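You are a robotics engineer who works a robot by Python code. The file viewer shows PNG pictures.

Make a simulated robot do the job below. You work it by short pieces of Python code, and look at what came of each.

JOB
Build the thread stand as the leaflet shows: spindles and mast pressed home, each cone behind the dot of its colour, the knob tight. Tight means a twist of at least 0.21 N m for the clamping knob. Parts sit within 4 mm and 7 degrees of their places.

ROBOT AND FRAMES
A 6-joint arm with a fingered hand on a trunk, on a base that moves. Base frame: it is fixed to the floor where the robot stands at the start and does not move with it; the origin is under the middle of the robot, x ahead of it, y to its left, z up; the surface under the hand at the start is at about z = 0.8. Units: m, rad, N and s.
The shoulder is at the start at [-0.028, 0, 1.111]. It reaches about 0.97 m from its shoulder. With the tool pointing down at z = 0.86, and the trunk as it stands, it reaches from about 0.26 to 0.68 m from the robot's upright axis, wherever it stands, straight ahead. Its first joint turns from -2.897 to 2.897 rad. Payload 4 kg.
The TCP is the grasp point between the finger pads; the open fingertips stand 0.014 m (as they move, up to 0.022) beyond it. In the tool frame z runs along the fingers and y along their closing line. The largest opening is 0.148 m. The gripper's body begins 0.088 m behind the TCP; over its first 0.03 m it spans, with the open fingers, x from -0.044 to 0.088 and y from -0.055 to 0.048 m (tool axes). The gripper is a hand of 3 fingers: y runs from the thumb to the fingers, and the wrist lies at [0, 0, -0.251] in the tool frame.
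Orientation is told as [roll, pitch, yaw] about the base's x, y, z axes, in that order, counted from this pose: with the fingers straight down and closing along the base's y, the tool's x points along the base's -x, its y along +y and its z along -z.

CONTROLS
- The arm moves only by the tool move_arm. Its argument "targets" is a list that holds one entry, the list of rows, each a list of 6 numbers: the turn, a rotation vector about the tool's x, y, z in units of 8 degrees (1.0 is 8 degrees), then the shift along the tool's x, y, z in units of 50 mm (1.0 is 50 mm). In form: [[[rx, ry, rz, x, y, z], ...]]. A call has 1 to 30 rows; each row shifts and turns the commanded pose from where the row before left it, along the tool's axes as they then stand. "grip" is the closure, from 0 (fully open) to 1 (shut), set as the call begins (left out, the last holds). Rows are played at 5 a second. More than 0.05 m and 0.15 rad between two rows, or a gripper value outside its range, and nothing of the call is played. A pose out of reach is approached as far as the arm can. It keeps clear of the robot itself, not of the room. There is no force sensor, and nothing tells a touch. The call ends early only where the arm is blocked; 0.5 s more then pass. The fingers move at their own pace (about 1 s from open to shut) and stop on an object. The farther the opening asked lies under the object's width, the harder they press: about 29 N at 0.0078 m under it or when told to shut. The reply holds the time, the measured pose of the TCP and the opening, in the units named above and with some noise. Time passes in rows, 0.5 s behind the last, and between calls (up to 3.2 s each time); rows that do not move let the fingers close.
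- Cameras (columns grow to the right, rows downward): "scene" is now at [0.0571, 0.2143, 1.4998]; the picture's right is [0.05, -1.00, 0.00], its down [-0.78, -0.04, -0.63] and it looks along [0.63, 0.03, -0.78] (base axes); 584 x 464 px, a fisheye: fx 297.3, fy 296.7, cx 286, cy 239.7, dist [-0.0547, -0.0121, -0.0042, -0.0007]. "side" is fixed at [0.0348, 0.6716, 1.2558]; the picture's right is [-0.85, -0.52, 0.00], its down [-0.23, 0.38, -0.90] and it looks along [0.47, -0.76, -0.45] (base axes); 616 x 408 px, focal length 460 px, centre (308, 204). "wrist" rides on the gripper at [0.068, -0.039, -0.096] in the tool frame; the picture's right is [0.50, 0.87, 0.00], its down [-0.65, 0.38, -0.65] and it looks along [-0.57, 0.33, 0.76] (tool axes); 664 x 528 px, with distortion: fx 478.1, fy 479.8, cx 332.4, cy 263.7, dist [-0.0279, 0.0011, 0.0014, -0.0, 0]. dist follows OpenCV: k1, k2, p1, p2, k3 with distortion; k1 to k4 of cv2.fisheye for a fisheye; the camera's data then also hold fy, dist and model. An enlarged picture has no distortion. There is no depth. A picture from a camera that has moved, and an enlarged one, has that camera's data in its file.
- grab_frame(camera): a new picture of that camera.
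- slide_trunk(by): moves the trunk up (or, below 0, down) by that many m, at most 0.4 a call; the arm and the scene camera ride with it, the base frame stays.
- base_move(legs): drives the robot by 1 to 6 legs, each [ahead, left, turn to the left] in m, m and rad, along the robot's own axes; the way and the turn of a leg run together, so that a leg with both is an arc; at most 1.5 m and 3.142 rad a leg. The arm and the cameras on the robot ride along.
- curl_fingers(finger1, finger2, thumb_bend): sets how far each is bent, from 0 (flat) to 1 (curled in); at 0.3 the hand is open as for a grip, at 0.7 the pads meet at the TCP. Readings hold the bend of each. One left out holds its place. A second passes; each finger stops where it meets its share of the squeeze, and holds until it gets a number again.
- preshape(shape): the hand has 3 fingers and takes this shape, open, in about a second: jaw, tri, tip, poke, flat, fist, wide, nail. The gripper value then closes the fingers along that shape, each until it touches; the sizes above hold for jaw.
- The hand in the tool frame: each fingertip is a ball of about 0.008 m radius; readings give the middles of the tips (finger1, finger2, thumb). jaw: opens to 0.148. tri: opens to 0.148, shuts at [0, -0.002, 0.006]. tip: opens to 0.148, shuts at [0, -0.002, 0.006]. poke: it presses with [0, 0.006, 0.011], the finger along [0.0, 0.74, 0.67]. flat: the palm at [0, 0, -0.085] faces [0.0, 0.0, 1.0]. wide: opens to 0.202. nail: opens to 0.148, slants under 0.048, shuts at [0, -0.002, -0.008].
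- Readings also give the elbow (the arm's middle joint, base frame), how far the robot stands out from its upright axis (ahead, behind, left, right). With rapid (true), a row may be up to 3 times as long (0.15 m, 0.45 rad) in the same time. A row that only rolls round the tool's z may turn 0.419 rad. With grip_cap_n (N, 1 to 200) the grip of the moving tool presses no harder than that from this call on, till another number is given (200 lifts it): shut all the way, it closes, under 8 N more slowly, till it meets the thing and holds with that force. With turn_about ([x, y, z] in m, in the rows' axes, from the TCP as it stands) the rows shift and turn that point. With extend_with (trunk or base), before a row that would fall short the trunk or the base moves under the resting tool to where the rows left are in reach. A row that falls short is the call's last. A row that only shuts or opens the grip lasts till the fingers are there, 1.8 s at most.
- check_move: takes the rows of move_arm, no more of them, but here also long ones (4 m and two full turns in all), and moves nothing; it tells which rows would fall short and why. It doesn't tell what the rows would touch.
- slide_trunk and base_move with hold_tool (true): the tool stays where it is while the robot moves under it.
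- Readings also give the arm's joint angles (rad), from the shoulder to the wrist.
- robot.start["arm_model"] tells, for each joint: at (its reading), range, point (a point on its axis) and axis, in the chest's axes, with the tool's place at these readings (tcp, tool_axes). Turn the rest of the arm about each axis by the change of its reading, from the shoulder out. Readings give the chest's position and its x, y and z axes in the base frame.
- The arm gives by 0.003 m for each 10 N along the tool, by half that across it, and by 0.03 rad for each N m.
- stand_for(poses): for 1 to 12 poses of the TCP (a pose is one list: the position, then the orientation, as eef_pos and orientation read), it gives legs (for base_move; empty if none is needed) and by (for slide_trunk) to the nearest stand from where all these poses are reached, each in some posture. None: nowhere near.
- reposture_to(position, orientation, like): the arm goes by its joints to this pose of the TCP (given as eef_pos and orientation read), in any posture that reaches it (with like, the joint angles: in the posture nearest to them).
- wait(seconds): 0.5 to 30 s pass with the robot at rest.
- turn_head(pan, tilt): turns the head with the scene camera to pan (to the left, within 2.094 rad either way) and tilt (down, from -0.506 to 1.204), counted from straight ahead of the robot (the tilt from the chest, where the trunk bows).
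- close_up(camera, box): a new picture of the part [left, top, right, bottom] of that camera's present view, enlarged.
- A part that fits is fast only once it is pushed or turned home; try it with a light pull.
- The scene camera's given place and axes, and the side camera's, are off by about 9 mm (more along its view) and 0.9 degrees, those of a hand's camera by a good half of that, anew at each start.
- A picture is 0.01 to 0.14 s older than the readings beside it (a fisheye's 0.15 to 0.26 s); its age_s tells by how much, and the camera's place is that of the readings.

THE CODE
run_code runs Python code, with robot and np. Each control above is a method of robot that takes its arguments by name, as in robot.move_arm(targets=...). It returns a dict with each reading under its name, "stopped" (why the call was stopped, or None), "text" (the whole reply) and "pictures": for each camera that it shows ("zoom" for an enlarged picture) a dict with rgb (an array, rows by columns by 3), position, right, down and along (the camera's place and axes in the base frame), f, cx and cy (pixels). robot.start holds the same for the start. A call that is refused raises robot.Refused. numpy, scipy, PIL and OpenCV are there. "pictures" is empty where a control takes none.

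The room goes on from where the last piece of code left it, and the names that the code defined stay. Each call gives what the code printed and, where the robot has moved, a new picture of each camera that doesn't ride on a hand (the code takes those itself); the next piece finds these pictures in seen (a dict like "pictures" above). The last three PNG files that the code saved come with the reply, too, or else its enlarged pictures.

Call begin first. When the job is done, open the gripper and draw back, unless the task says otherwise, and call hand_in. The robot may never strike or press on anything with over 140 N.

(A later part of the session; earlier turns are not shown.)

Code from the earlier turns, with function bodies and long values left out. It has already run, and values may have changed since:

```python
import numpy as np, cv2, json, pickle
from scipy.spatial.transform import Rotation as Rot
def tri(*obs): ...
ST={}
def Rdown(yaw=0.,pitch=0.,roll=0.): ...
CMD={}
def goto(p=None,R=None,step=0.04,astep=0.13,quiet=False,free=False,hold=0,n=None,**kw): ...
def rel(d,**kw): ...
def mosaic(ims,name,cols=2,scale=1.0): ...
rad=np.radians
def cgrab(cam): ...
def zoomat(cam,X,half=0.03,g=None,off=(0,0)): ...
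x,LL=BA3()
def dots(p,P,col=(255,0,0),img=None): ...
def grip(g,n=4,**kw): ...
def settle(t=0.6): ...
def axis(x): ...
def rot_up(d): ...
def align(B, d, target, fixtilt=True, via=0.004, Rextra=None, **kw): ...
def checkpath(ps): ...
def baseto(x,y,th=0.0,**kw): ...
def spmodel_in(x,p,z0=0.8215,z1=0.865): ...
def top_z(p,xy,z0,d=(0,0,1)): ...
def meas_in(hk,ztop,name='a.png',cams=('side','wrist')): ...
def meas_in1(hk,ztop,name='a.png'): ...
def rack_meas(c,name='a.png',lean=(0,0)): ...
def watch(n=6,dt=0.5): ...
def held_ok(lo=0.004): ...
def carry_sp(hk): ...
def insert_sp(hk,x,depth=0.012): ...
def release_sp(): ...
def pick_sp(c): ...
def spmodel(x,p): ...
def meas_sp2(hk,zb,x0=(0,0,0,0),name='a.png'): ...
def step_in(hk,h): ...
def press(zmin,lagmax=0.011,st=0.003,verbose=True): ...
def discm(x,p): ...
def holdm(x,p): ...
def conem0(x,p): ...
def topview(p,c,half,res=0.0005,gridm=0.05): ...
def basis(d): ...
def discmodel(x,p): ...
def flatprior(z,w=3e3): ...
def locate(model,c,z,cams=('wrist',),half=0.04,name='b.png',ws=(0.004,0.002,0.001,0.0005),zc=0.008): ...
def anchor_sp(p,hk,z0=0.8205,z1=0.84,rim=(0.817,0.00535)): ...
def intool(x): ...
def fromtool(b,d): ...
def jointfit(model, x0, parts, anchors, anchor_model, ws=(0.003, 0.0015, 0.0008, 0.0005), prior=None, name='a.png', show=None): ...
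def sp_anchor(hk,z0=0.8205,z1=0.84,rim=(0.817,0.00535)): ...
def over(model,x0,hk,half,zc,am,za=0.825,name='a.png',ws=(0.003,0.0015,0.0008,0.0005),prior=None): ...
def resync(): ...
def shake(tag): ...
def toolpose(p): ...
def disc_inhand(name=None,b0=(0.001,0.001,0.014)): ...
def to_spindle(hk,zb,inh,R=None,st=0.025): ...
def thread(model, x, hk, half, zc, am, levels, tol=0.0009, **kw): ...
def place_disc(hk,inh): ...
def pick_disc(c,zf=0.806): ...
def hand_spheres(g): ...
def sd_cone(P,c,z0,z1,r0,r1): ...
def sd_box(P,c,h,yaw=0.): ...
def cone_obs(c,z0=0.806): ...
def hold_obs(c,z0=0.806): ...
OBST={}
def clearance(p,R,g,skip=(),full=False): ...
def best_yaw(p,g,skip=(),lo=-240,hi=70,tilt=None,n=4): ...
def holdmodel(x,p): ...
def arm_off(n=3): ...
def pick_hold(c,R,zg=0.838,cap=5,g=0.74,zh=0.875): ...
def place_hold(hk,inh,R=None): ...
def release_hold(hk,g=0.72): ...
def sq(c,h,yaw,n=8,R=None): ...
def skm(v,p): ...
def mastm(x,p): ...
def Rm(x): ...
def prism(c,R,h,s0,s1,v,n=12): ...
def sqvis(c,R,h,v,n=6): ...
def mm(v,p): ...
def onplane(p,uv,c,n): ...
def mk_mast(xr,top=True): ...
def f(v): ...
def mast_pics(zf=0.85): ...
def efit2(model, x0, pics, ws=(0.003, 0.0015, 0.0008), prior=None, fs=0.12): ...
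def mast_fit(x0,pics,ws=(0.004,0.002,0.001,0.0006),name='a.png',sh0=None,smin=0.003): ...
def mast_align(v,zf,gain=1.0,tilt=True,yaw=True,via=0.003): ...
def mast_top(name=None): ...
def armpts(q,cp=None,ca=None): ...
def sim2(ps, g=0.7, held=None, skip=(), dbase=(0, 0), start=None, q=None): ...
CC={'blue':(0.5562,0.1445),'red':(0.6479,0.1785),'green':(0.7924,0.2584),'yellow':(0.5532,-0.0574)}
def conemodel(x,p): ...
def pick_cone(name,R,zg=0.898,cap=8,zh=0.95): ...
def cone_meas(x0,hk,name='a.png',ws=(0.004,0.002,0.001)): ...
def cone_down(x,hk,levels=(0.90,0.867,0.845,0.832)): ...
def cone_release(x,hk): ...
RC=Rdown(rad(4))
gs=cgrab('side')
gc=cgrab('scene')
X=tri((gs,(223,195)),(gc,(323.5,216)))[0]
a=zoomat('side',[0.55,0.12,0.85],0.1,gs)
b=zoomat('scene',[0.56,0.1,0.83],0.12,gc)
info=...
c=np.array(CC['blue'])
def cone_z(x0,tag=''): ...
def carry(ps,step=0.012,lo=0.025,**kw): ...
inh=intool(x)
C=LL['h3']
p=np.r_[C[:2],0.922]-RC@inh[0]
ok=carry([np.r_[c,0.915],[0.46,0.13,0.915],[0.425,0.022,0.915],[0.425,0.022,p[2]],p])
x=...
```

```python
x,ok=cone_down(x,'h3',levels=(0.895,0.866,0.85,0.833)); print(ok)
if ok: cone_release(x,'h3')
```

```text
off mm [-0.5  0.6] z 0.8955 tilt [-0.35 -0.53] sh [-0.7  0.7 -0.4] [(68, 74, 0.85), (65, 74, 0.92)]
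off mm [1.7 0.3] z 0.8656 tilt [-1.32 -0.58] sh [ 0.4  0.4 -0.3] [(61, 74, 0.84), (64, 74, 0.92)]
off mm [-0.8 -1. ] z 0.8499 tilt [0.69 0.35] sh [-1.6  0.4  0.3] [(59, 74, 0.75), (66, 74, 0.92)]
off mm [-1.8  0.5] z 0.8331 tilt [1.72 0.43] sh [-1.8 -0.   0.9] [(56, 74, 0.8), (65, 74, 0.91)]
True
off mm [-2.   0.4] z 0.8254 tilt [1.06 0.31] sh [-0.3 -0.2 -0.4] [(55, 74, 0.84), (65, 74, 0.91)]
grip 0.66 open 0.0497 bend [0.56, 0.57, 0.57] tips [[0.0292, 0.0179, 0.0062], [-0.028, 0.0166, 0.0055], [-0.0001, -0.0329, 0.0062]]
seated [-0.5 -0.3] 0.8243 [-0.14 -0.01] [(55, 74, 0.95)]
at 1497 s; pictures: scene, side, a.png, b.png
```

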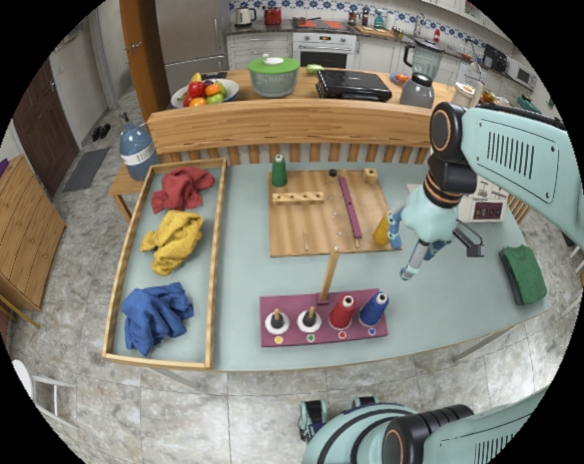

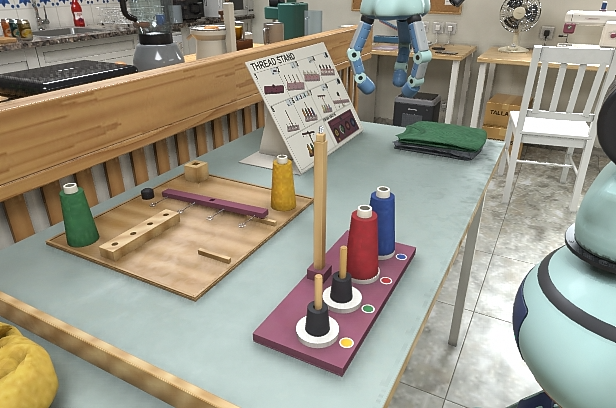

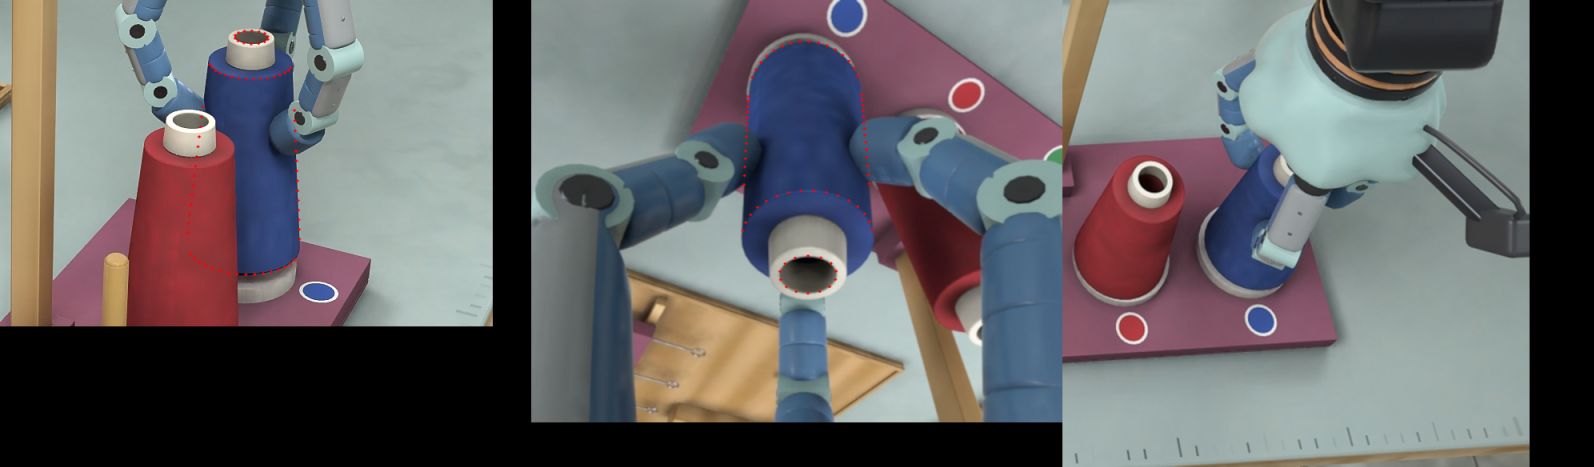

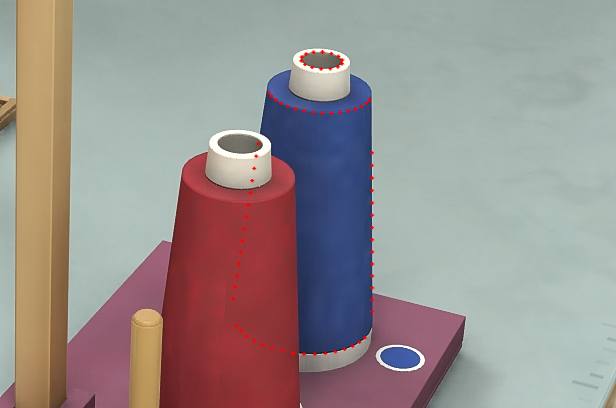

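```python
goto([0.46,0.02,1.11],Rdown(rad(-40)),quiet=True)
baseto(0.068,0.25)
c=np.array(CC['green']); T_=Rot.from_euler('y',-rad(8)).as_matrix(); RG=T_@Rdown(rad(-30)); zt=RG[:,2]
P=np.r_[c[0]-0.001,c[1],0.887]
path=[([0.68,0.26,1.0],RG),(P-zt*0.065,RG),(P,RG),(P+[0,0,0.036],RG),([0.60,0.245,0.923],RG)]
sim2(path,0.58,None,('green',)); t=checkpath(path); print(t)
grip(0.56,3,grip_cap_n=10)
for p,R in path[:2]: goto(p,R,step=0.03)
print(arm_off(4)); goto(path[1][0],quiet=True); settle()
pics=[zoomat('wrist',np.r_[c,0.89],0.04),zoomat('side',np.r_[c,0.865],0.065)]
x,info=efit2(conemodel,np.r_[c,0.806,0,0],pics,ws=(0.004,0.002,0.001),prior=flatprior(0.806,2e4),fs=0.2); print('cone',x,info)
mosaic([dots(p,conemodel(x,p)[0]) for p in pics],'b.png')
```

```text
base [0.0718, 0.2557, 0.007] None tcp [0.5356 0.24   1.1106] [-0.004, -0.004, -0.695] elbow [0.199, 0.2495, 1.4545]
[0.68 0.26 1.  ] q [-0.01  0.57  1.31 -0.    0.97 -1.03] err 0.0 hand (155.8, 'rack') arm (183, 'mast') held 
[0.782 0.258 0.951] q [-0.    1.01  0.62 -0.    1.23 -1.04] err 0.0 hand (79.9, 'fence') arm (98, 'mast') held 
[0.791 0.258 0.887] q [-0.    1.13  0.56 -0.    1.17 -1.04] err 0.0 hand (66.2, 'rack') arm (74, 'mast') held 
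[0.791 0.258 0.923] q [-0.    1.09  0.52 -0.    1.24 -1.04] err 0.0 hand (70.8, 'fence') arm (78, 'mast') held 
[0.6   0.245 0.923] q [ 0.02  0.49  1.73  0.01  0.64 -1.07] err 0.0 hand (77.5, 'rack') arm (107, 'mast') held 
('every row is in reach', 7)
grip 0.56 open 0.0647 bend [0.53, 0.52, 0.53] tips [[0.0351, 0.0201, 0.006], [-0.0352, 0.021, 0.0059], [-0.0003, -0.0402, 0.0052]]
goto [0.68 0.26 1.  ] err mm [ 0.3  2.4 -0.6] ang [0.001 0.003 0.002] open 0.0648
goto [0.7824 0.2584 0.9514] err mm [-0.4  1.4  0.5] ang [0.002 0.003 0.002] open 0.0648
[-0.8  0.8  0.2]
cone [ 0.7923  0.2588  0.806   0.0007 -0.0001] [(58, 74, 0.09), (65, 74, 0.57)]
at 1509 s; pictures: scene, side, b.png
```

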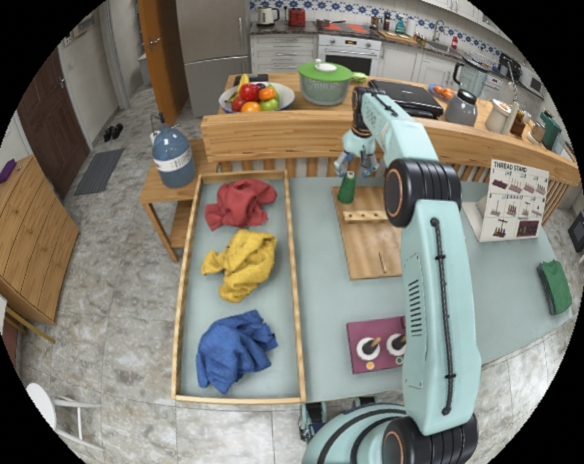

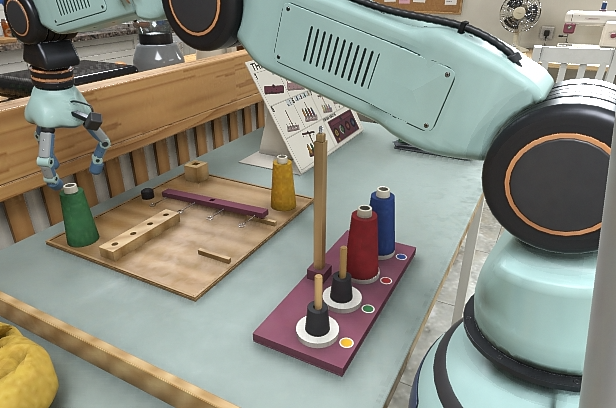

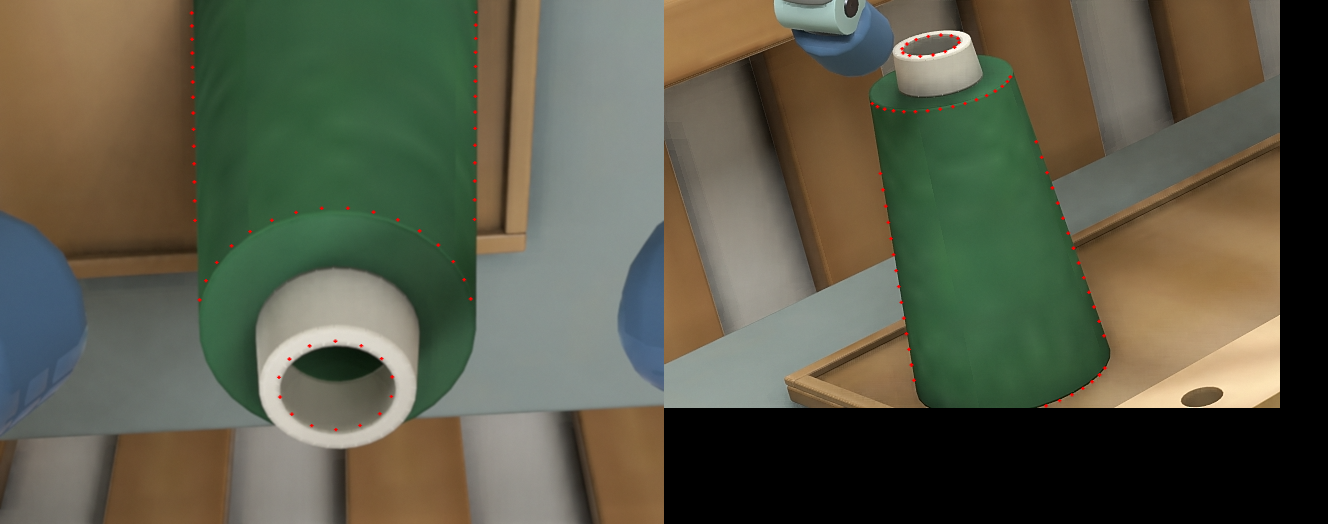

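```python
goto(P,step=0.01); settle(); grip(1.0,10,grip_cap_n=8); rel([0,0,0.012],step=0.004); settle(); held_ok(0.025); del OBST['green']
x=cone_z(np.r_[c,0.818,0,0],'lifted'); inh=intool(x)
ok=carry([P+[-0.005,0,0.04],[0.60,0.245,0.927]])
if ok:
    settle(); x=cone_z(fromtool(*inh),'carried'); print(x)
    mosaic([dots(p,conemodel(x,p)[0]) for p in (zoomat('side',x[:3]+[0,0,0.05],0.08),cgrab('wrist'))],'a.png')
```

```text
goto [0.7914 0.2584 0.887 ] err mm [ 1.1  0.8 -0.7] ang [-0.    -0.     0.003] open 0.0648
grip 1.0 open 0.0365 bend [0.6, 0.6, 0.61] tips [[0.0229, 0.0135, 0.006], [-0.0238, 0.0147, 0.006], [0.0001, -0.0256, 0.0056]]
goto [0.7914 0.2584 0.899 ] err mm [ 1.5 -0.1 -0.1] ang [-0.001  0.001  0.001] open 0.0364
open 0.0368 [[0.0231, 0.0131, 0.0067], [-0.0227, 0.0125, 0.0051], [0.0001, -0.0256, 0.0056]]
lifted t 1517.0 bottom in tool mm [ 7.4 -2.7 80. ] tilt [-1.2 -0.6] [[0.0231, 0.0131, 0.0067], [-0.0227, 0.0125, 0.0051], [0.0001, -0.0256, 0.0056]] [(72, 74, 0.81), (68, 74, 0.87)]
[0.786 0.258 0.927] 0.0368 [[0.0231, 0.0131, 0.0067], [-0.0227, 0.0125, 0.0051], [0.0001, -0.0256, 0.0056]]
[0.6   0.245 0.927] 0.0371 [[0.0231, 0.0131, 0.0067], [-0.0227, 0.0125, 0.0051], [0.0001, -0.0256, 0.0056]]
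carried t 1522.1 bottom in tool mm [ 6.5 -3.7 81.9] tilt [-1.4 -1. ] [[0.0231, 0.0131, 0.0067], [-0.0227, 0.0125, 0.0051], [0.0001, -0.0256, 0.0056]] [(72, 74, 0.81), (68, 74, 0.81)]
[ 0.6033  0.245   0.8455 -0.0245 -0.0176]
at 1522 s; pictures: scene, side, a.png
```

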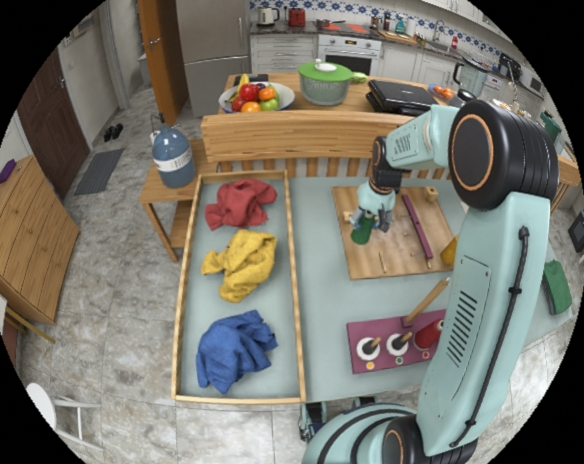

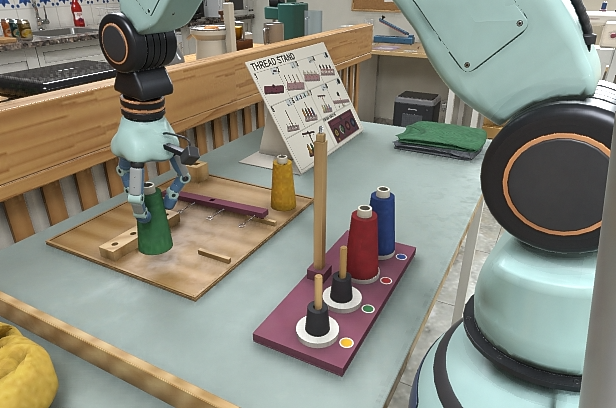

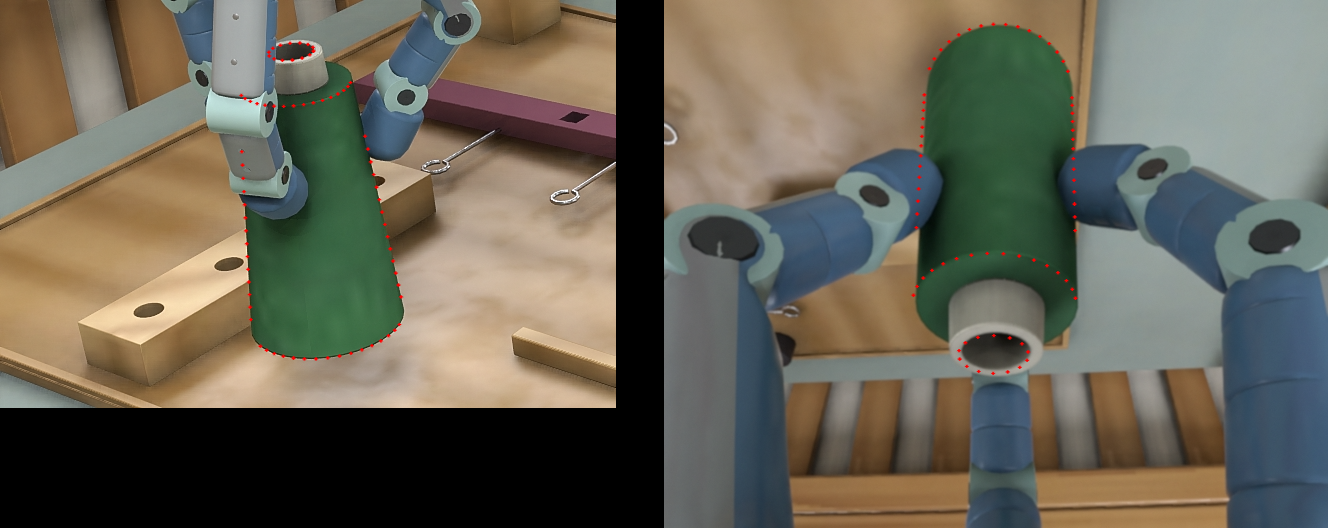

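```python
B,d=axis(x); align(B,d,np.r_[0.60,0.245,0.815],via=0.0); rel([0,0,-0.0095],step=0.003,quiet=True); settle(); x=cone_z(np.r_[0.60,0.245,0.806,0,0],'down')
grip(0.58,5); goto(CMD['p']-CMD['R'][:,2]*0.075,step=0.015,quiet=True)
CC['green']=tuple(x[:2]); print(x)
goto([0.60,0.25,1.02],Rdown(rad(-28)),quiet=True)
baseto(-0.01,0.17)
for g in (0.74,0.66):
    for y in (-40,-34,-28,-22,-16): print(g,y,clearance(np.r_[LL['h1'][:2],0.907],Rdown(rad(y)),g,('sh1',),True)[:3])
```

```text
down t 1526.3 bottom in tool mm [ 7.8 -3.1 78.4] tilt [-0.   0.1] [[0.0238, 0.0124, 0.0063], [-0.0234, 0.013, 0.005], [0.0001, -0.0256, 0.0056]] [(69, 74, 0.83), (67, 74, 0.87)]
grip 0.58 open 0.0607 bend [0.53, 0.53, 0.54] tips [[0.0333, 0.0185, 0.0062], [-0.0344, 0.0189, 0.0056], [0.0001, -0.0388, 0.0065]]
[ 0.5993  0.2462  0.806  -0.0002  0.0015]
base [-0.0076, 0.1709, 0.003] None tcp [0.5183 0.163  1.0192] [0.0, 0.001, -0.491] elbow [0.2009, 0.1671, 1.4066]
0.74 -40 [('mast', 8.0), ('ch2', 25.8), ('sh0', 27.9)]
0.74 -34 [('mast', 6.9), ('ch2', 21.6), ('sh0', 30.2)]
0.74 -28 [('mast', 6.5), ('ch2', 17.6), ('sh0', 33.1)]
0.74 -22 [('mast', 7.4), ('ch2', 14.0), ('sh2', 31.8)]
0.74 -16 [('mast', 7.3), ('ch2', 10.9), ('sh2', 29.1)]
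0.66 -40 [('mast', 8.0), ('sh0', 24.4), ('ch2', 25.0)]
0.66 -34 [('mast', 6.9), ('ch2', 20.3), ('sh0', 27.2)]
0.66 -28 [('mast', 6.5), ('ch2', 15.8), ('sh0', 30.6)]
0.66 -22 [('mast', 7.4), ('ch2', 11.6), ('sh2', 29.0)]
0.66 -16 [('mast', 7.3), ('ch2', 8.0), ('sh2', 25.9)]
at 1533 s; pictures: scene, side, 2716_zoom.png
```

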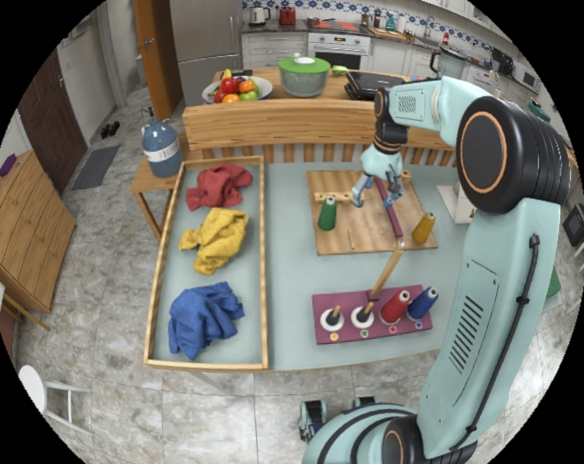

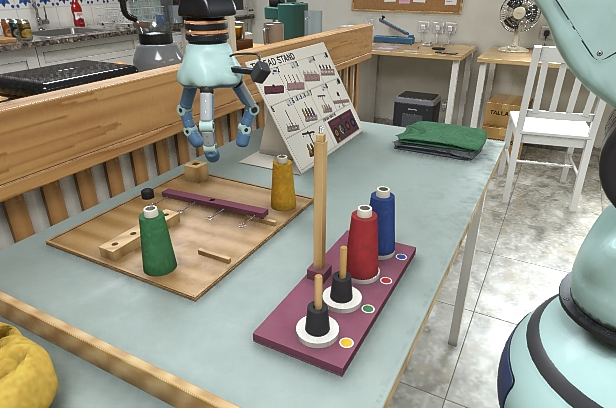

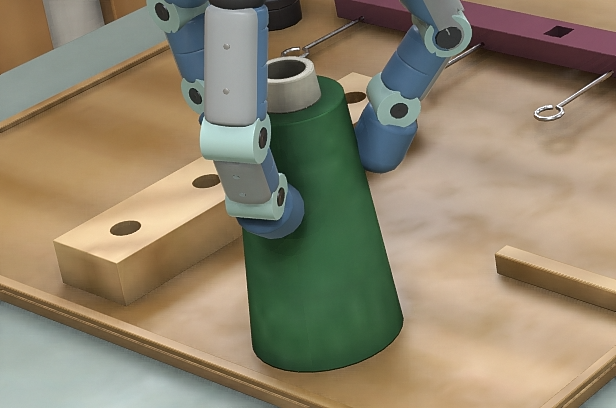

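```python
RC=Rdown(rad(-24)); c=np.array(CC['green']); C=LL['h1']
path=[(np.r_[c,0.99],RC),(np.r_[c,0.887],RC),(np.r_[c,0.915],RC),([0.43,0.28,0.915],RC),([0.43,0.28,1.008],RC),([0.285,0.27,1.008],RC),(np.r_[C[:2],1.008],RC),(np.r_[C[:2],0.906],RC)]
CONEH=np.array([[0,0,0.081-s,r] for s,r in [(0.028,0.028),(0.04,0.026),(0.06,0.024),(0.08,0.021)]])
sim2(path,0.72,CONEH,('sh1',)); t=checkpath(path); print(t)
grip(0.58,2,grip_cap_n=10); goto(path[0][0],RC,quiet=True)
inh=pick_cone('green',RC,zg=0.887,cap=8)
if inh is not None and carry([p for p,R in path[2:7]]):
    p=np.r_[C[:2],0.922]-RC@inh[0]; goto(p,step=0.006); settle(); x=cone_meas(fromtool(*inh),'h1')
```

```text
[0.599 0.246 0.99 ] q [-0.12  0.7   1.11 -0.02  1.19 -1.02] err 0.0 hand (91.8, 'mast') arm (180, 'mast') held (108, 'rack')
[0.599 0.246 0.887] q [-0.12  0.82  1.18 -0.02  0.99 -1.02] err 0.0 hand (66.0, 'rack') arm (126, 'mast') held (54, 'rack')
[0.599 0.246 0.915] q [-0.12  0.78  1.17 -0.02  1.04 -1.02] err 0.0 hand (76.5, 'rack') arm (134, 'mast') held (56, 'rack')
[0.43  0.28  0.915] q [-0.24  0.42  1.9  -0.05  0.68 -0.87] err 0.0 hand (87.3, 'mast') arm (130, 'mast') held (80, 'rack')
[0.43  0.28  1.008] q [-0.24  0.27  1.83 -0.04  0.91 -0.88] err 0.0 hand (87.3, 'mast') arm (145, 'mast') held (111, 'sh0')
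[0.285 0.27  1.008] q [-0.33 -0.05  2.29 -0.07  0.76 -0.78] err 0.0 hand (66.6, 'mast') arm (180, 'mast') held (18, 'sh0')
[0.287 0.177 1.008] q [-0.03 -0.09  2.33 -0.01  0.75 -1.12] err 0.0 hand (23.8, 'mast') arm (152, 'mast') held (17, 'sh0')
[0.287 0.177 0.906] q [-0.02  0.16  2.42 -0.01  0.41 -1.12] err 0.0 hand (7.0, 'mast') arm (58, 'mast') held (24, 'ch2')
('every row is in reach', 10)
grip 0.58 open 0.0607 bend [0.53, 0.53, 0.54] tips [[0.034, 0.0201, 0.0062], [-0.0344, 0.0189, 0.0056], [0.0001, -0.0388, 0.0065]]
off [ 0.7 -0.1  0.4]
cone [ 0.5994  0.246   0.806  -0.0011 -0.0001] [(59, 74, 0.36), (62, 74, 0.84)]
goto [0.5994 0.2461 0.887 ] err mm [ 2.7  2.8 -0.1] ang [-0.003 -0.002 -0.004] open 0.0607
grip 1.0 open 0.0375 bend [0.6, 0.6, 0.6] tips [[0.0229, 0.0135, 0.0054], [-0.0232, 0.0136, 0.0044], [-0.0002, -0.0255, 0.0066]]
goto [0.5994 0.2461 0.902 ] err mm [1.9 0.5 0.1] ang [-0.003 -0.002 -0.004] open 0.0373
open 0.0371 [[0.0223, 0.0127, 0.0061], [-0.0232, 0.0132, 0.0053], [-0.0002, -0.0255, 0.0066]]
[0.599 0.246 0.915] 0.0371 [[0.0223, 0.0127, 0.0061], [-0.0232, 0.0132, 0.0053], [-0.0002, -0.0255, 0.0066]]
[0.43  0.28  0.915] 0.0372 [[0.0235, 0.0133, 0.006], [-0.0227, 0.012, 0.005], [-0.0002, -0.0255, 0.0066]]
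[0.43  0.28  1.008] 0.0375 [[0.0235, 0.0133, 0.006], [-0.0227, 0.012, 0.005], [-0.0002, -0.0255, 0.0066]]
[0.285 0.27  1.008] 0.0375 [[0.0235, 0.0133, 0.006], [-0.0227, 0.012, 0.005], [-0.0002, -0.0255, 0.0066]]
[0.287 0.177 1.008] 0.0375 [[0.0235, 0.0133, 0.006], [-0.0227, 0.012, 0.005], [-0.0002, -0.0255, 0.0066]]
goto [0.2874 0.1769 1.003 ] err mm [1.4 1.4 1.4] ang [-0.003 -0.002 -0.004] open 0.0375
off mm [3.7 1.7] z 0.9223 tilt [-1.08 -0.67] sh [-1.   0.2 -0.2] [(68, 74, 0.81), (66, 74, 0.89)]
at 1559 s; pictures: scene, side, b.png, a.png
```

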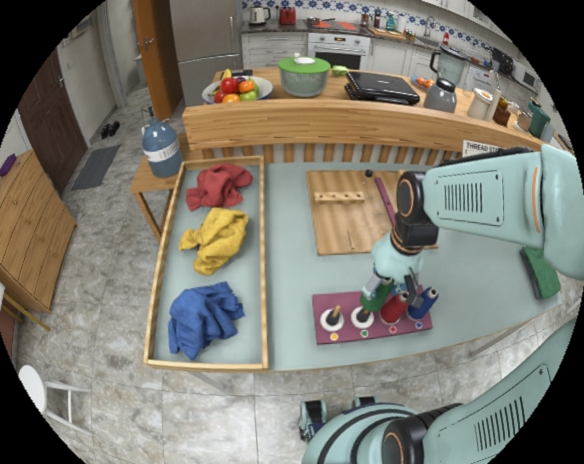

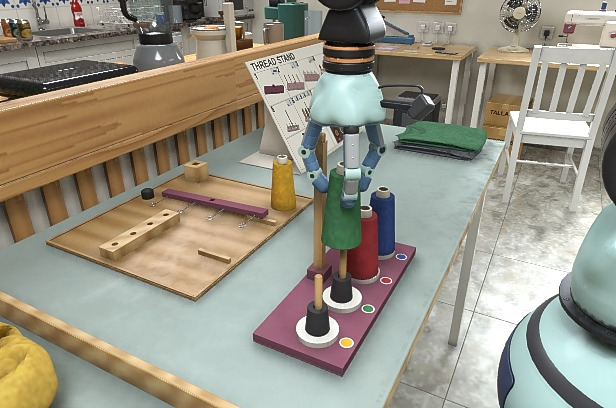

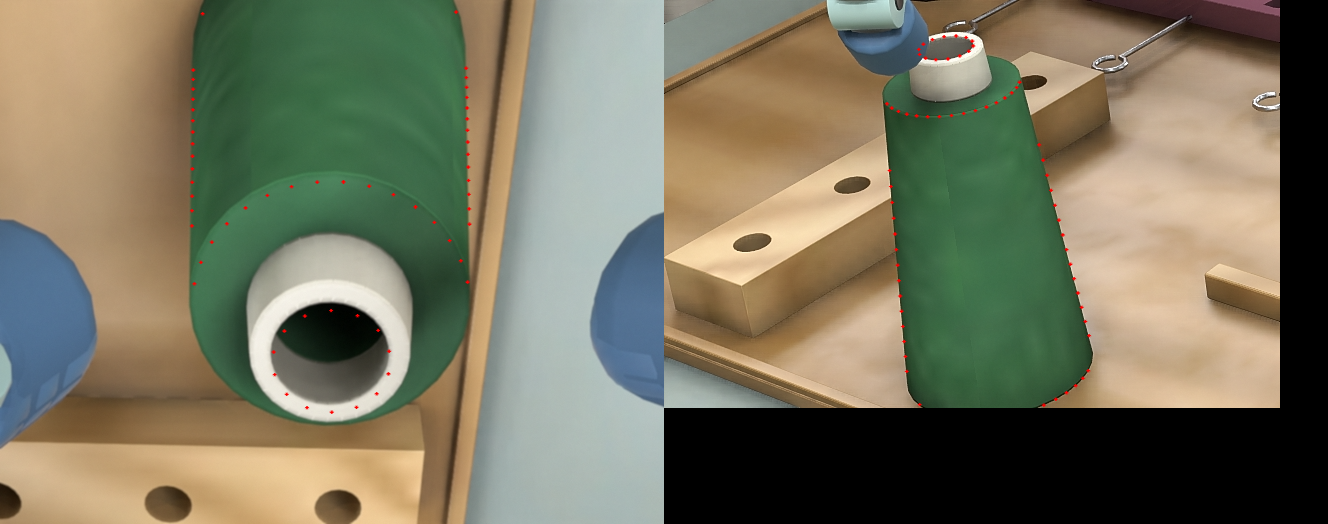

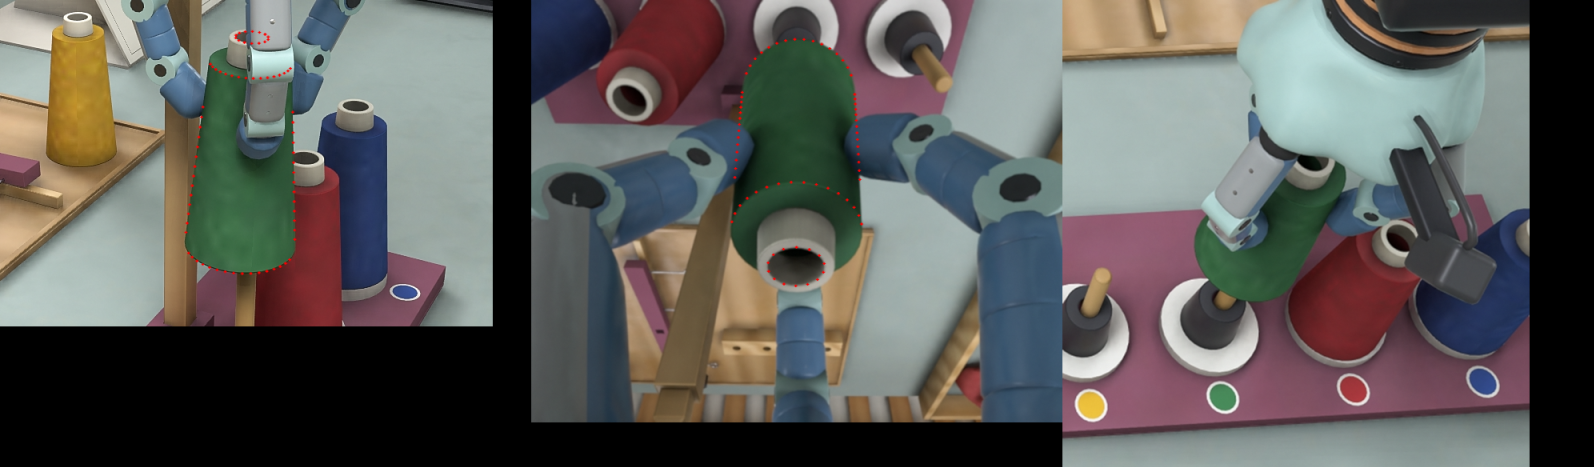

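```python
def cone_down(x,hk,levels=(0.895,0.866,0.85,0.833),tmax=2.5):
    C=LL[hk]
    for zl in levels:
        B,d=axis(x); e=x[:2]-C[:2]; t=np.degrees(np.linalg.norm(x[3:5]))>tmax and x[2]>0.86
        gain=0.9 if x[2]>0.86 else 0.5
        dR=rot_up(d) if t else np.eye(3); tgt=np.r_[x[:2]-e*gain,zl]; p=tgt+dR@(CMD['p']-B); R=dR@CMD['R']
        goto(np.r_[p[:2],CMD['p'][2]-0.002],R,quiet=True); goto(p,R,step=0.006,quiet=True); settle()
        x=cone_meas(np.r_[tgt,[0,0] if t else x[3:5]],hk,ws=(0.003,0.0015,0.001)); print('   hand clearance',clearance(ST['p'],ST['R'],0.74,('s'+hk,)))
        if x[2]-zl>0.003: print('did not follow'); return x,False
        if np.linalg.norm(x[:2]-C[:2])>0.003 and zl<0.88: print('off centre'); return x,False
    return x,True
x,ok=cone_down(x,'h1'); print(ok)
if ok: cone_release(x,'h1')
```

```text
off mm [ 1.  -0.5] z 0.8945 tilt [-1.09 -0.6 ] sh [ 0.5 -0.7  0.7] [(68, 74, 0.87), (67, 74, 0.87)]
   hand clearance [('mast', 10.2), ('ch2', 46.8)]
off mm [-0.3 -0.1] z 0.8651 tilt [-1.   -0.64] sh [-1.1  0.9 -0.8] [(66, 74, 0.83), (67, 74, 0.88)]
   hand clearance [('mast', 9.8), ('ch2', 31.5)]
off mm [-1.8  0.2] z 0.8503 tilt [ 0.52 -0.36] sh [ 0.6 -0.3 -0.3] [(65, 74, 0.8), (66, 74, 0.88)]
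   hand clearance [('mast', 8.4), ('ch2', 23.9)]
off mm [-0.2 -0.1] z 0.8326 tilt [ 0.19 -0.3 ] sh [-0.8 -0.5 -0.5] [(65, 74, 0.8), (66, 74, 0.91)]
   hand clearance [('mast', 8.5), ('ch2', 18.9)]
True
off mm [ 0.  -0.2] z 0.825 tilt [-0.   -0.16] sh [ 0.3  0.2 -1. ] [(63, 74, 0.95), (67, 74, 0.87)]
grip 0.66 open 0.0501 bend [0.57, 0.56, 0.57] tips [[0.0289, 0.0169, 0.0064], [-0.0286, 0.0156, 0.006], [-0.0004, -0.0324, 0.0055]]
seated [-0.2  0. ] 0.8254 [-0.21  0.3 ] [(74, 74, 0.99)]
at 1575 s; pictures: scene, side, a.png, b.png
```

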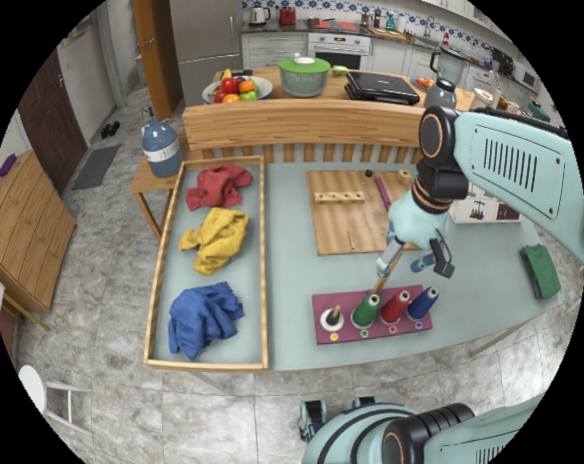

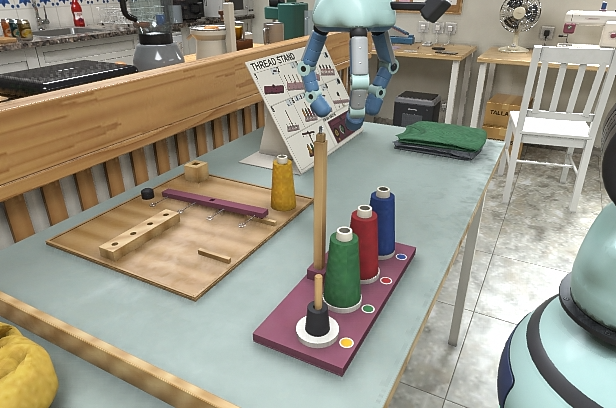

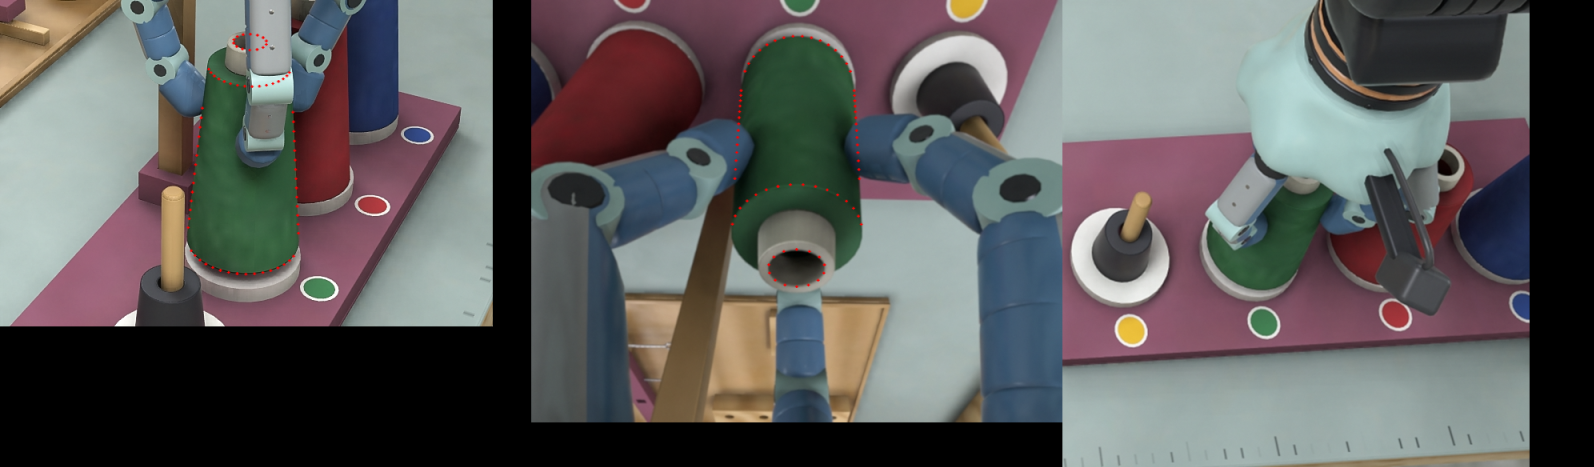

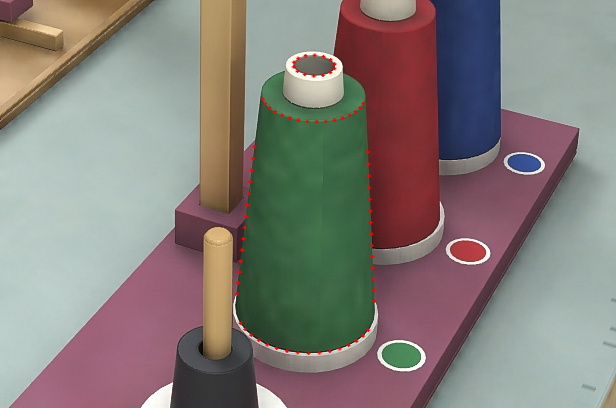

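```python
RC=Rdown(rad(-50)); c=np.array(CC['yellow']); C=LL['h0']
path=[([0.29,0.25,1.12],RC),([0.48,0.22,1.11],RC),([0.53,0.0,1.03],RC),(np.r_[c,0.99],RC),(np.r_[c,0.887],RC),(np.r_[c,0.915],RC),([0.485,-0.05,0.915],RC),([0.485,0.29,0.915],RC),([0.43,0.29,1.008],RC),([0.32,0.285,1.008],RC),(np.r_[C[:2],1.008],RC),(np.r_[C[:2],0.906],RC)]
q=sim2(path[:5],0.58,None,('sh0','yellow')); sim2(path[5:],0.72,CONEH,('sh0','yellow'),start=(np.array(path[4][0]),RC),q=q); t=checkpath(path); print(t)
grip(0.58,2,grip_cap_n=10)
for p,R in path[:4]: goto(p,R,quiet=True)
inh=pick_cone('yellow',RC,zg=0.887,cap=8); del OBST['yellow']
if inh is not None and carry([p for p,R in path[5:11]],step=0.014):
    p=np.r_[C[:2],0.922]-RC@inh[0]; goto(p,step=0.006); settle(); x=cone_meas(fromtool(*inh),'h0')
```

```text
[0.29 0.25 1.12] q [-0.27 -0.22  2.1  -0.04  1.11 -0.4 ] err 0.0 hand (54.0, 'mast') arm (255, 'mast') held 
[0.48 0.22 1.11] q [-0.1   0.26  1.52 -0.02  1.22 -0.59] err 0.0 hand (65.0, 'mast') arm (263, 'mast') held 
[0.53 0.   1.03] q [ 0.31  0.52  1.33  0.05  1.16 -1.02] err 0.0 hand (97.5, 'mast') arm (217, 'mast') held 
[ 0.553 -0.057  0.99 ] q [ 0.38  0.68  1.16  0.06  1.17 -1.1 ] err 0.0 hand (148.6, 'bar') arm (198, 'mast') held 
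[ 0.553 -0.057  0.887] q [ 0.38  0.81  1.23  0.06  0.97 -1.1 ] err 0.0 hand (51.7, 'bar') arm (147, 'mast') held 
[ 0.553 -0.057  0.915] q [ 0.38  0.77  1.22  0.06  1.02 -1.1 ] err 0.0 hand (69.0, 'bar') arm (154, 'mast') held (46, 'bar')
[ 0.485 -0.05   0.915] q [ 0.41  0.6   1.55  0.08  0.85 -1.15] err 0.0 hand (80.7, 'bar') arm (165, 'mast') held (48, 'bar')
[0.485 0.29  0.915] q [-0.23  0.53  1.68 -0.05  0.79 -0.43] err 0.0 hand (29.3, 'mast') arm (108, 'mast') held (34, 'bar')
[0.43  0.29  1.008] q [-0.27  0.27  1.82 -0.05  0.91 -0.4 ] err 0.0 hand (101.0, 'mast') arm (161, 'mast') held (133, 'mast')
[0.32  0.285 1.008] q [-0.33  0.04  2.18 -0.07  0.79 -0.32] err 0.0 hand (93.1, 'mast') arm (187, 'mast') held (70, 'ch1')
[0.282 0.255 1.008] q [-0.28 -0.07  2.31 -0.06  0.76 -0.37] err 0.0 hand (75.6, 'ch1') arm (177, 'mast') held (38, 'ch1')
[0.282 0.255 0.906] q [-0.27  0.18  2.4  -0.09  0.42 -0.34] err 0.0 hand (32.6, 'ch1') arm (101, 'mast') held (24, 'ch1')
('every row is in reach', 17)
grip 0.58 open 0.0613 bend [0.53, 0.53, 0.53] tips [[0.0331, 0.0182, 0.0065], [-0.034, 0.0185, 0.006], [0.0006, -0.0392, 0.0062]]
off [2.1 2.7 0.2]
cone [ 0.5529 -0.057   0.806   0.0005 -0.    ] [(60, 74, 0.92), (74, 74, 0.89)]
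goto [ 0.5531 -0.0572  0.887 ] err mm [-1.3  0.3  0.1] ang [-0.001  0.     0.004] open 0.0615
grip 1.0 open 0.0379 bend [0.6, 0.59, 0.6] tips [[0.0223, 0.0124, 0.0064], [-0.024, 0.0137, 0.0062], [0.0002, -0.0268, 0.0064]]
goto [ 0.5531 -0.0572  0.902 ] err mm [-0.7 -1.4  0.6] ang [-0.001  0.     0.004] open 0.0379
open 0.0377 [[0.0223, 0.0127, 0.0043], [-0.024, 0.0137, 0.0062], [-0.0003, -0.0253, 0.0061]]
[ 0.553 -0.057  0.915] 0.0377 [[0.0223, 0.0127, 0.0043], [-0.024, 0.0137, 0.0062], [-0.0003, -0.0253, 0.0061]]
[ 0.485 -0.05   0.915] 0.0377 [[0.0228, 0.0118, 0.006], [-0.0242, 0.014, 0.0056], [-0.0003, -0.0253, 0.0061]]
[0.485 0.29  0.915] 0.0368 [[0.0219, 0.0135, 0.0066], [-0.0241, 0.0135, 0.0059], [-0.0004, -0.0232, 0.0046]]
[0.43  0.29  1.008] 0.0353 [[0.0229, 0.0136, 0.0066], [-0.0223, 0.0141, 0.0068], [0.0002, -0.0247, 0.0057]]
[0.32  0.285 1.008] 0.0353 [[0.0229, 0.0136, 0.0066], [-0.0223, 0.0141, 0.0068], [0.0002, -0.0247, 0.0057]]
[0.282 0.255 1.008] 0.0363 [[0.0221, 0.0139, 0.0059], [-0.0248, 0.0143, 0.006], [0.0, -0.0239, 0.0049]]
goto [0.2822 0.2547 1.003 ] err mm [ 0.3 -0.3 -1.5] ang [-0.004 -0.    -0.002] open 0.036
off mm [1.3 0.7] z 0.9175 tilt [ 0.76 -0.31] sh [-0.7  1.5  0.1] [(71, 74, 0.85), (67, 74, 0.9)]
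at 1607 s; pictures: scene, side, b.png, a.png
```

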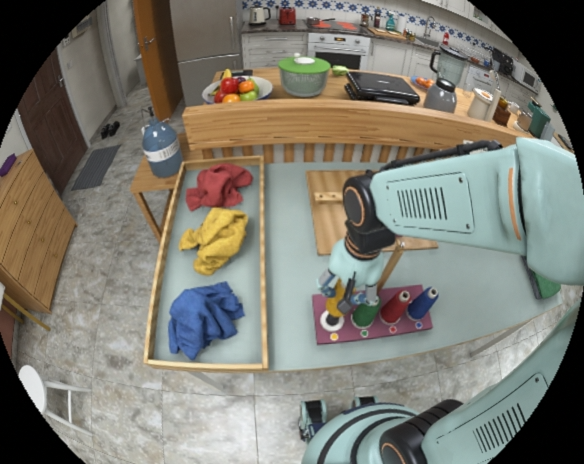

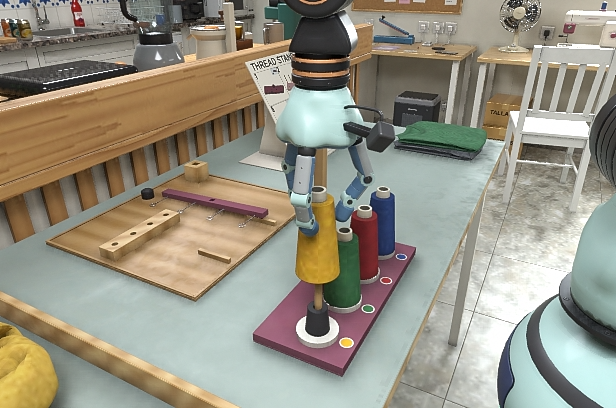

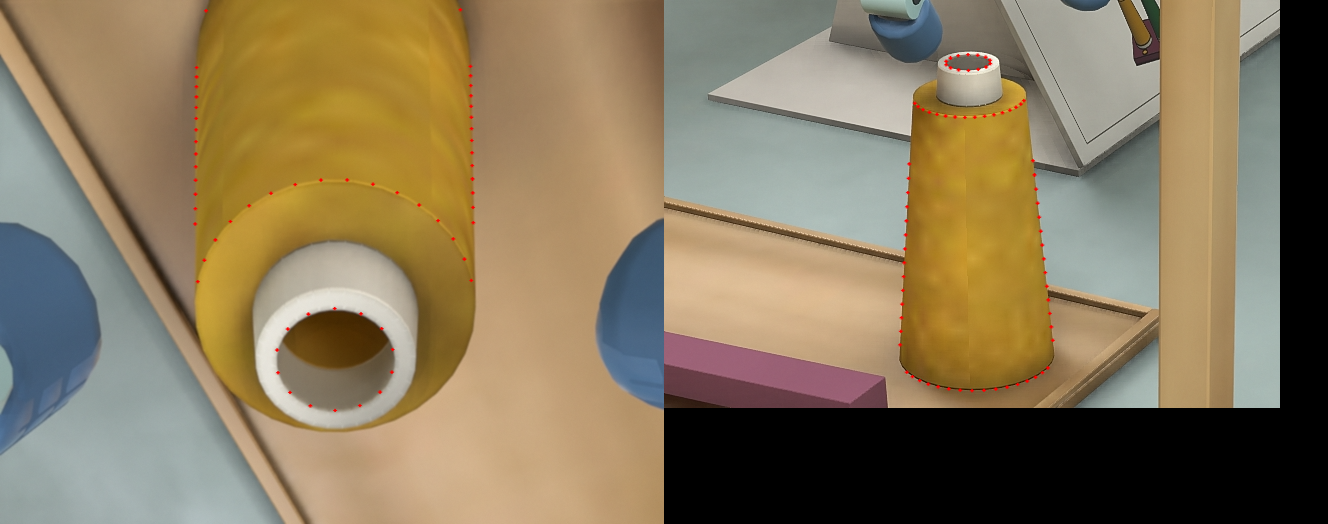

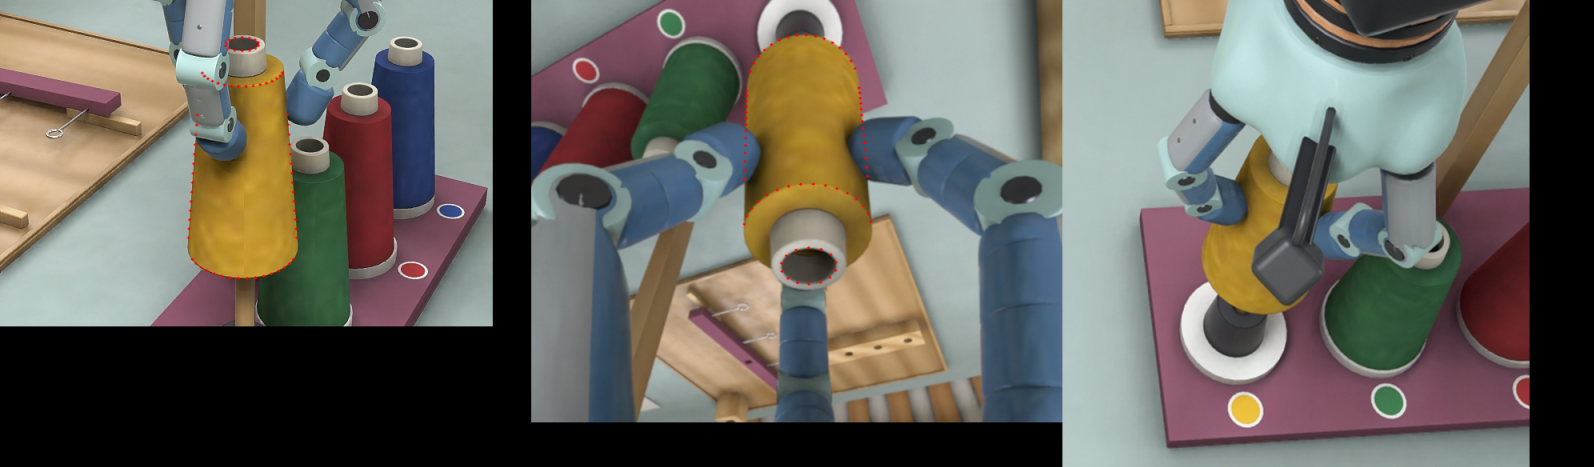

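```python
x,ok=cone_down(x,'h0'); print(ok)
if ok: cone_release(x,'h0')
```

```text
off mm [-0.6 -0.4] z 0.896 tilt [ 0.43 -0.25] sh [-0.7  1.7  0.7] [(71, 74, 0.89), (67, 74, 0.88)]
   hand clearance [('ch1', 55.4), ('mast', 68.9)]
off mm [0.1 0.1] z 0.8659 tilt [ 0.37 -0.3 ] sh [-0.9  1.2 -0. ] [(71, 74, 0.89), (67, 74, 0.87)]
   hand clearance [('ch1', 40.9), ('sh1', 60.5)]
off mm [-0.8  0.9] z 0.8511 tilt [ 0.46 -0.39] sh [-0.8  0.3  0.9] [(70, 74, 0.83), (68, 74, 0.85)]
   hand clearance [('ch1', 35.5), ('sh1', 53.8)]
off mm [ 0.6 -0.2] z 0.8322 tilt [ 0.4  -0.33] sh [-1.6  0.7  0.6] [(68, 74, 0.84), (67, 74, 0.88)]
   hand clearance [('ch1', 32.6), ('sh1', 48.2)]
True
off mm [0.6 0.5] z 0.8253 tilt [ 0.25 -0.24] sh [-0.8 -0.9 -0.1] [(70, 74, 0.89), (66, 74, 0.86)]
grip 0.66 open 0.0501 bend [0.56, 0.56, 0.57] tips [[0.0292, 0.0167, 0.0057], [-0.0287, 0.0166, 0.0058], [0.0, -0.0329, 0.0066]]
seated [0.8 0.5] 0.8254 [-0.16  0.24] [(74, 74, 0.99)]
at 1623 s; pictures: scene, side, a.png, b.png
```

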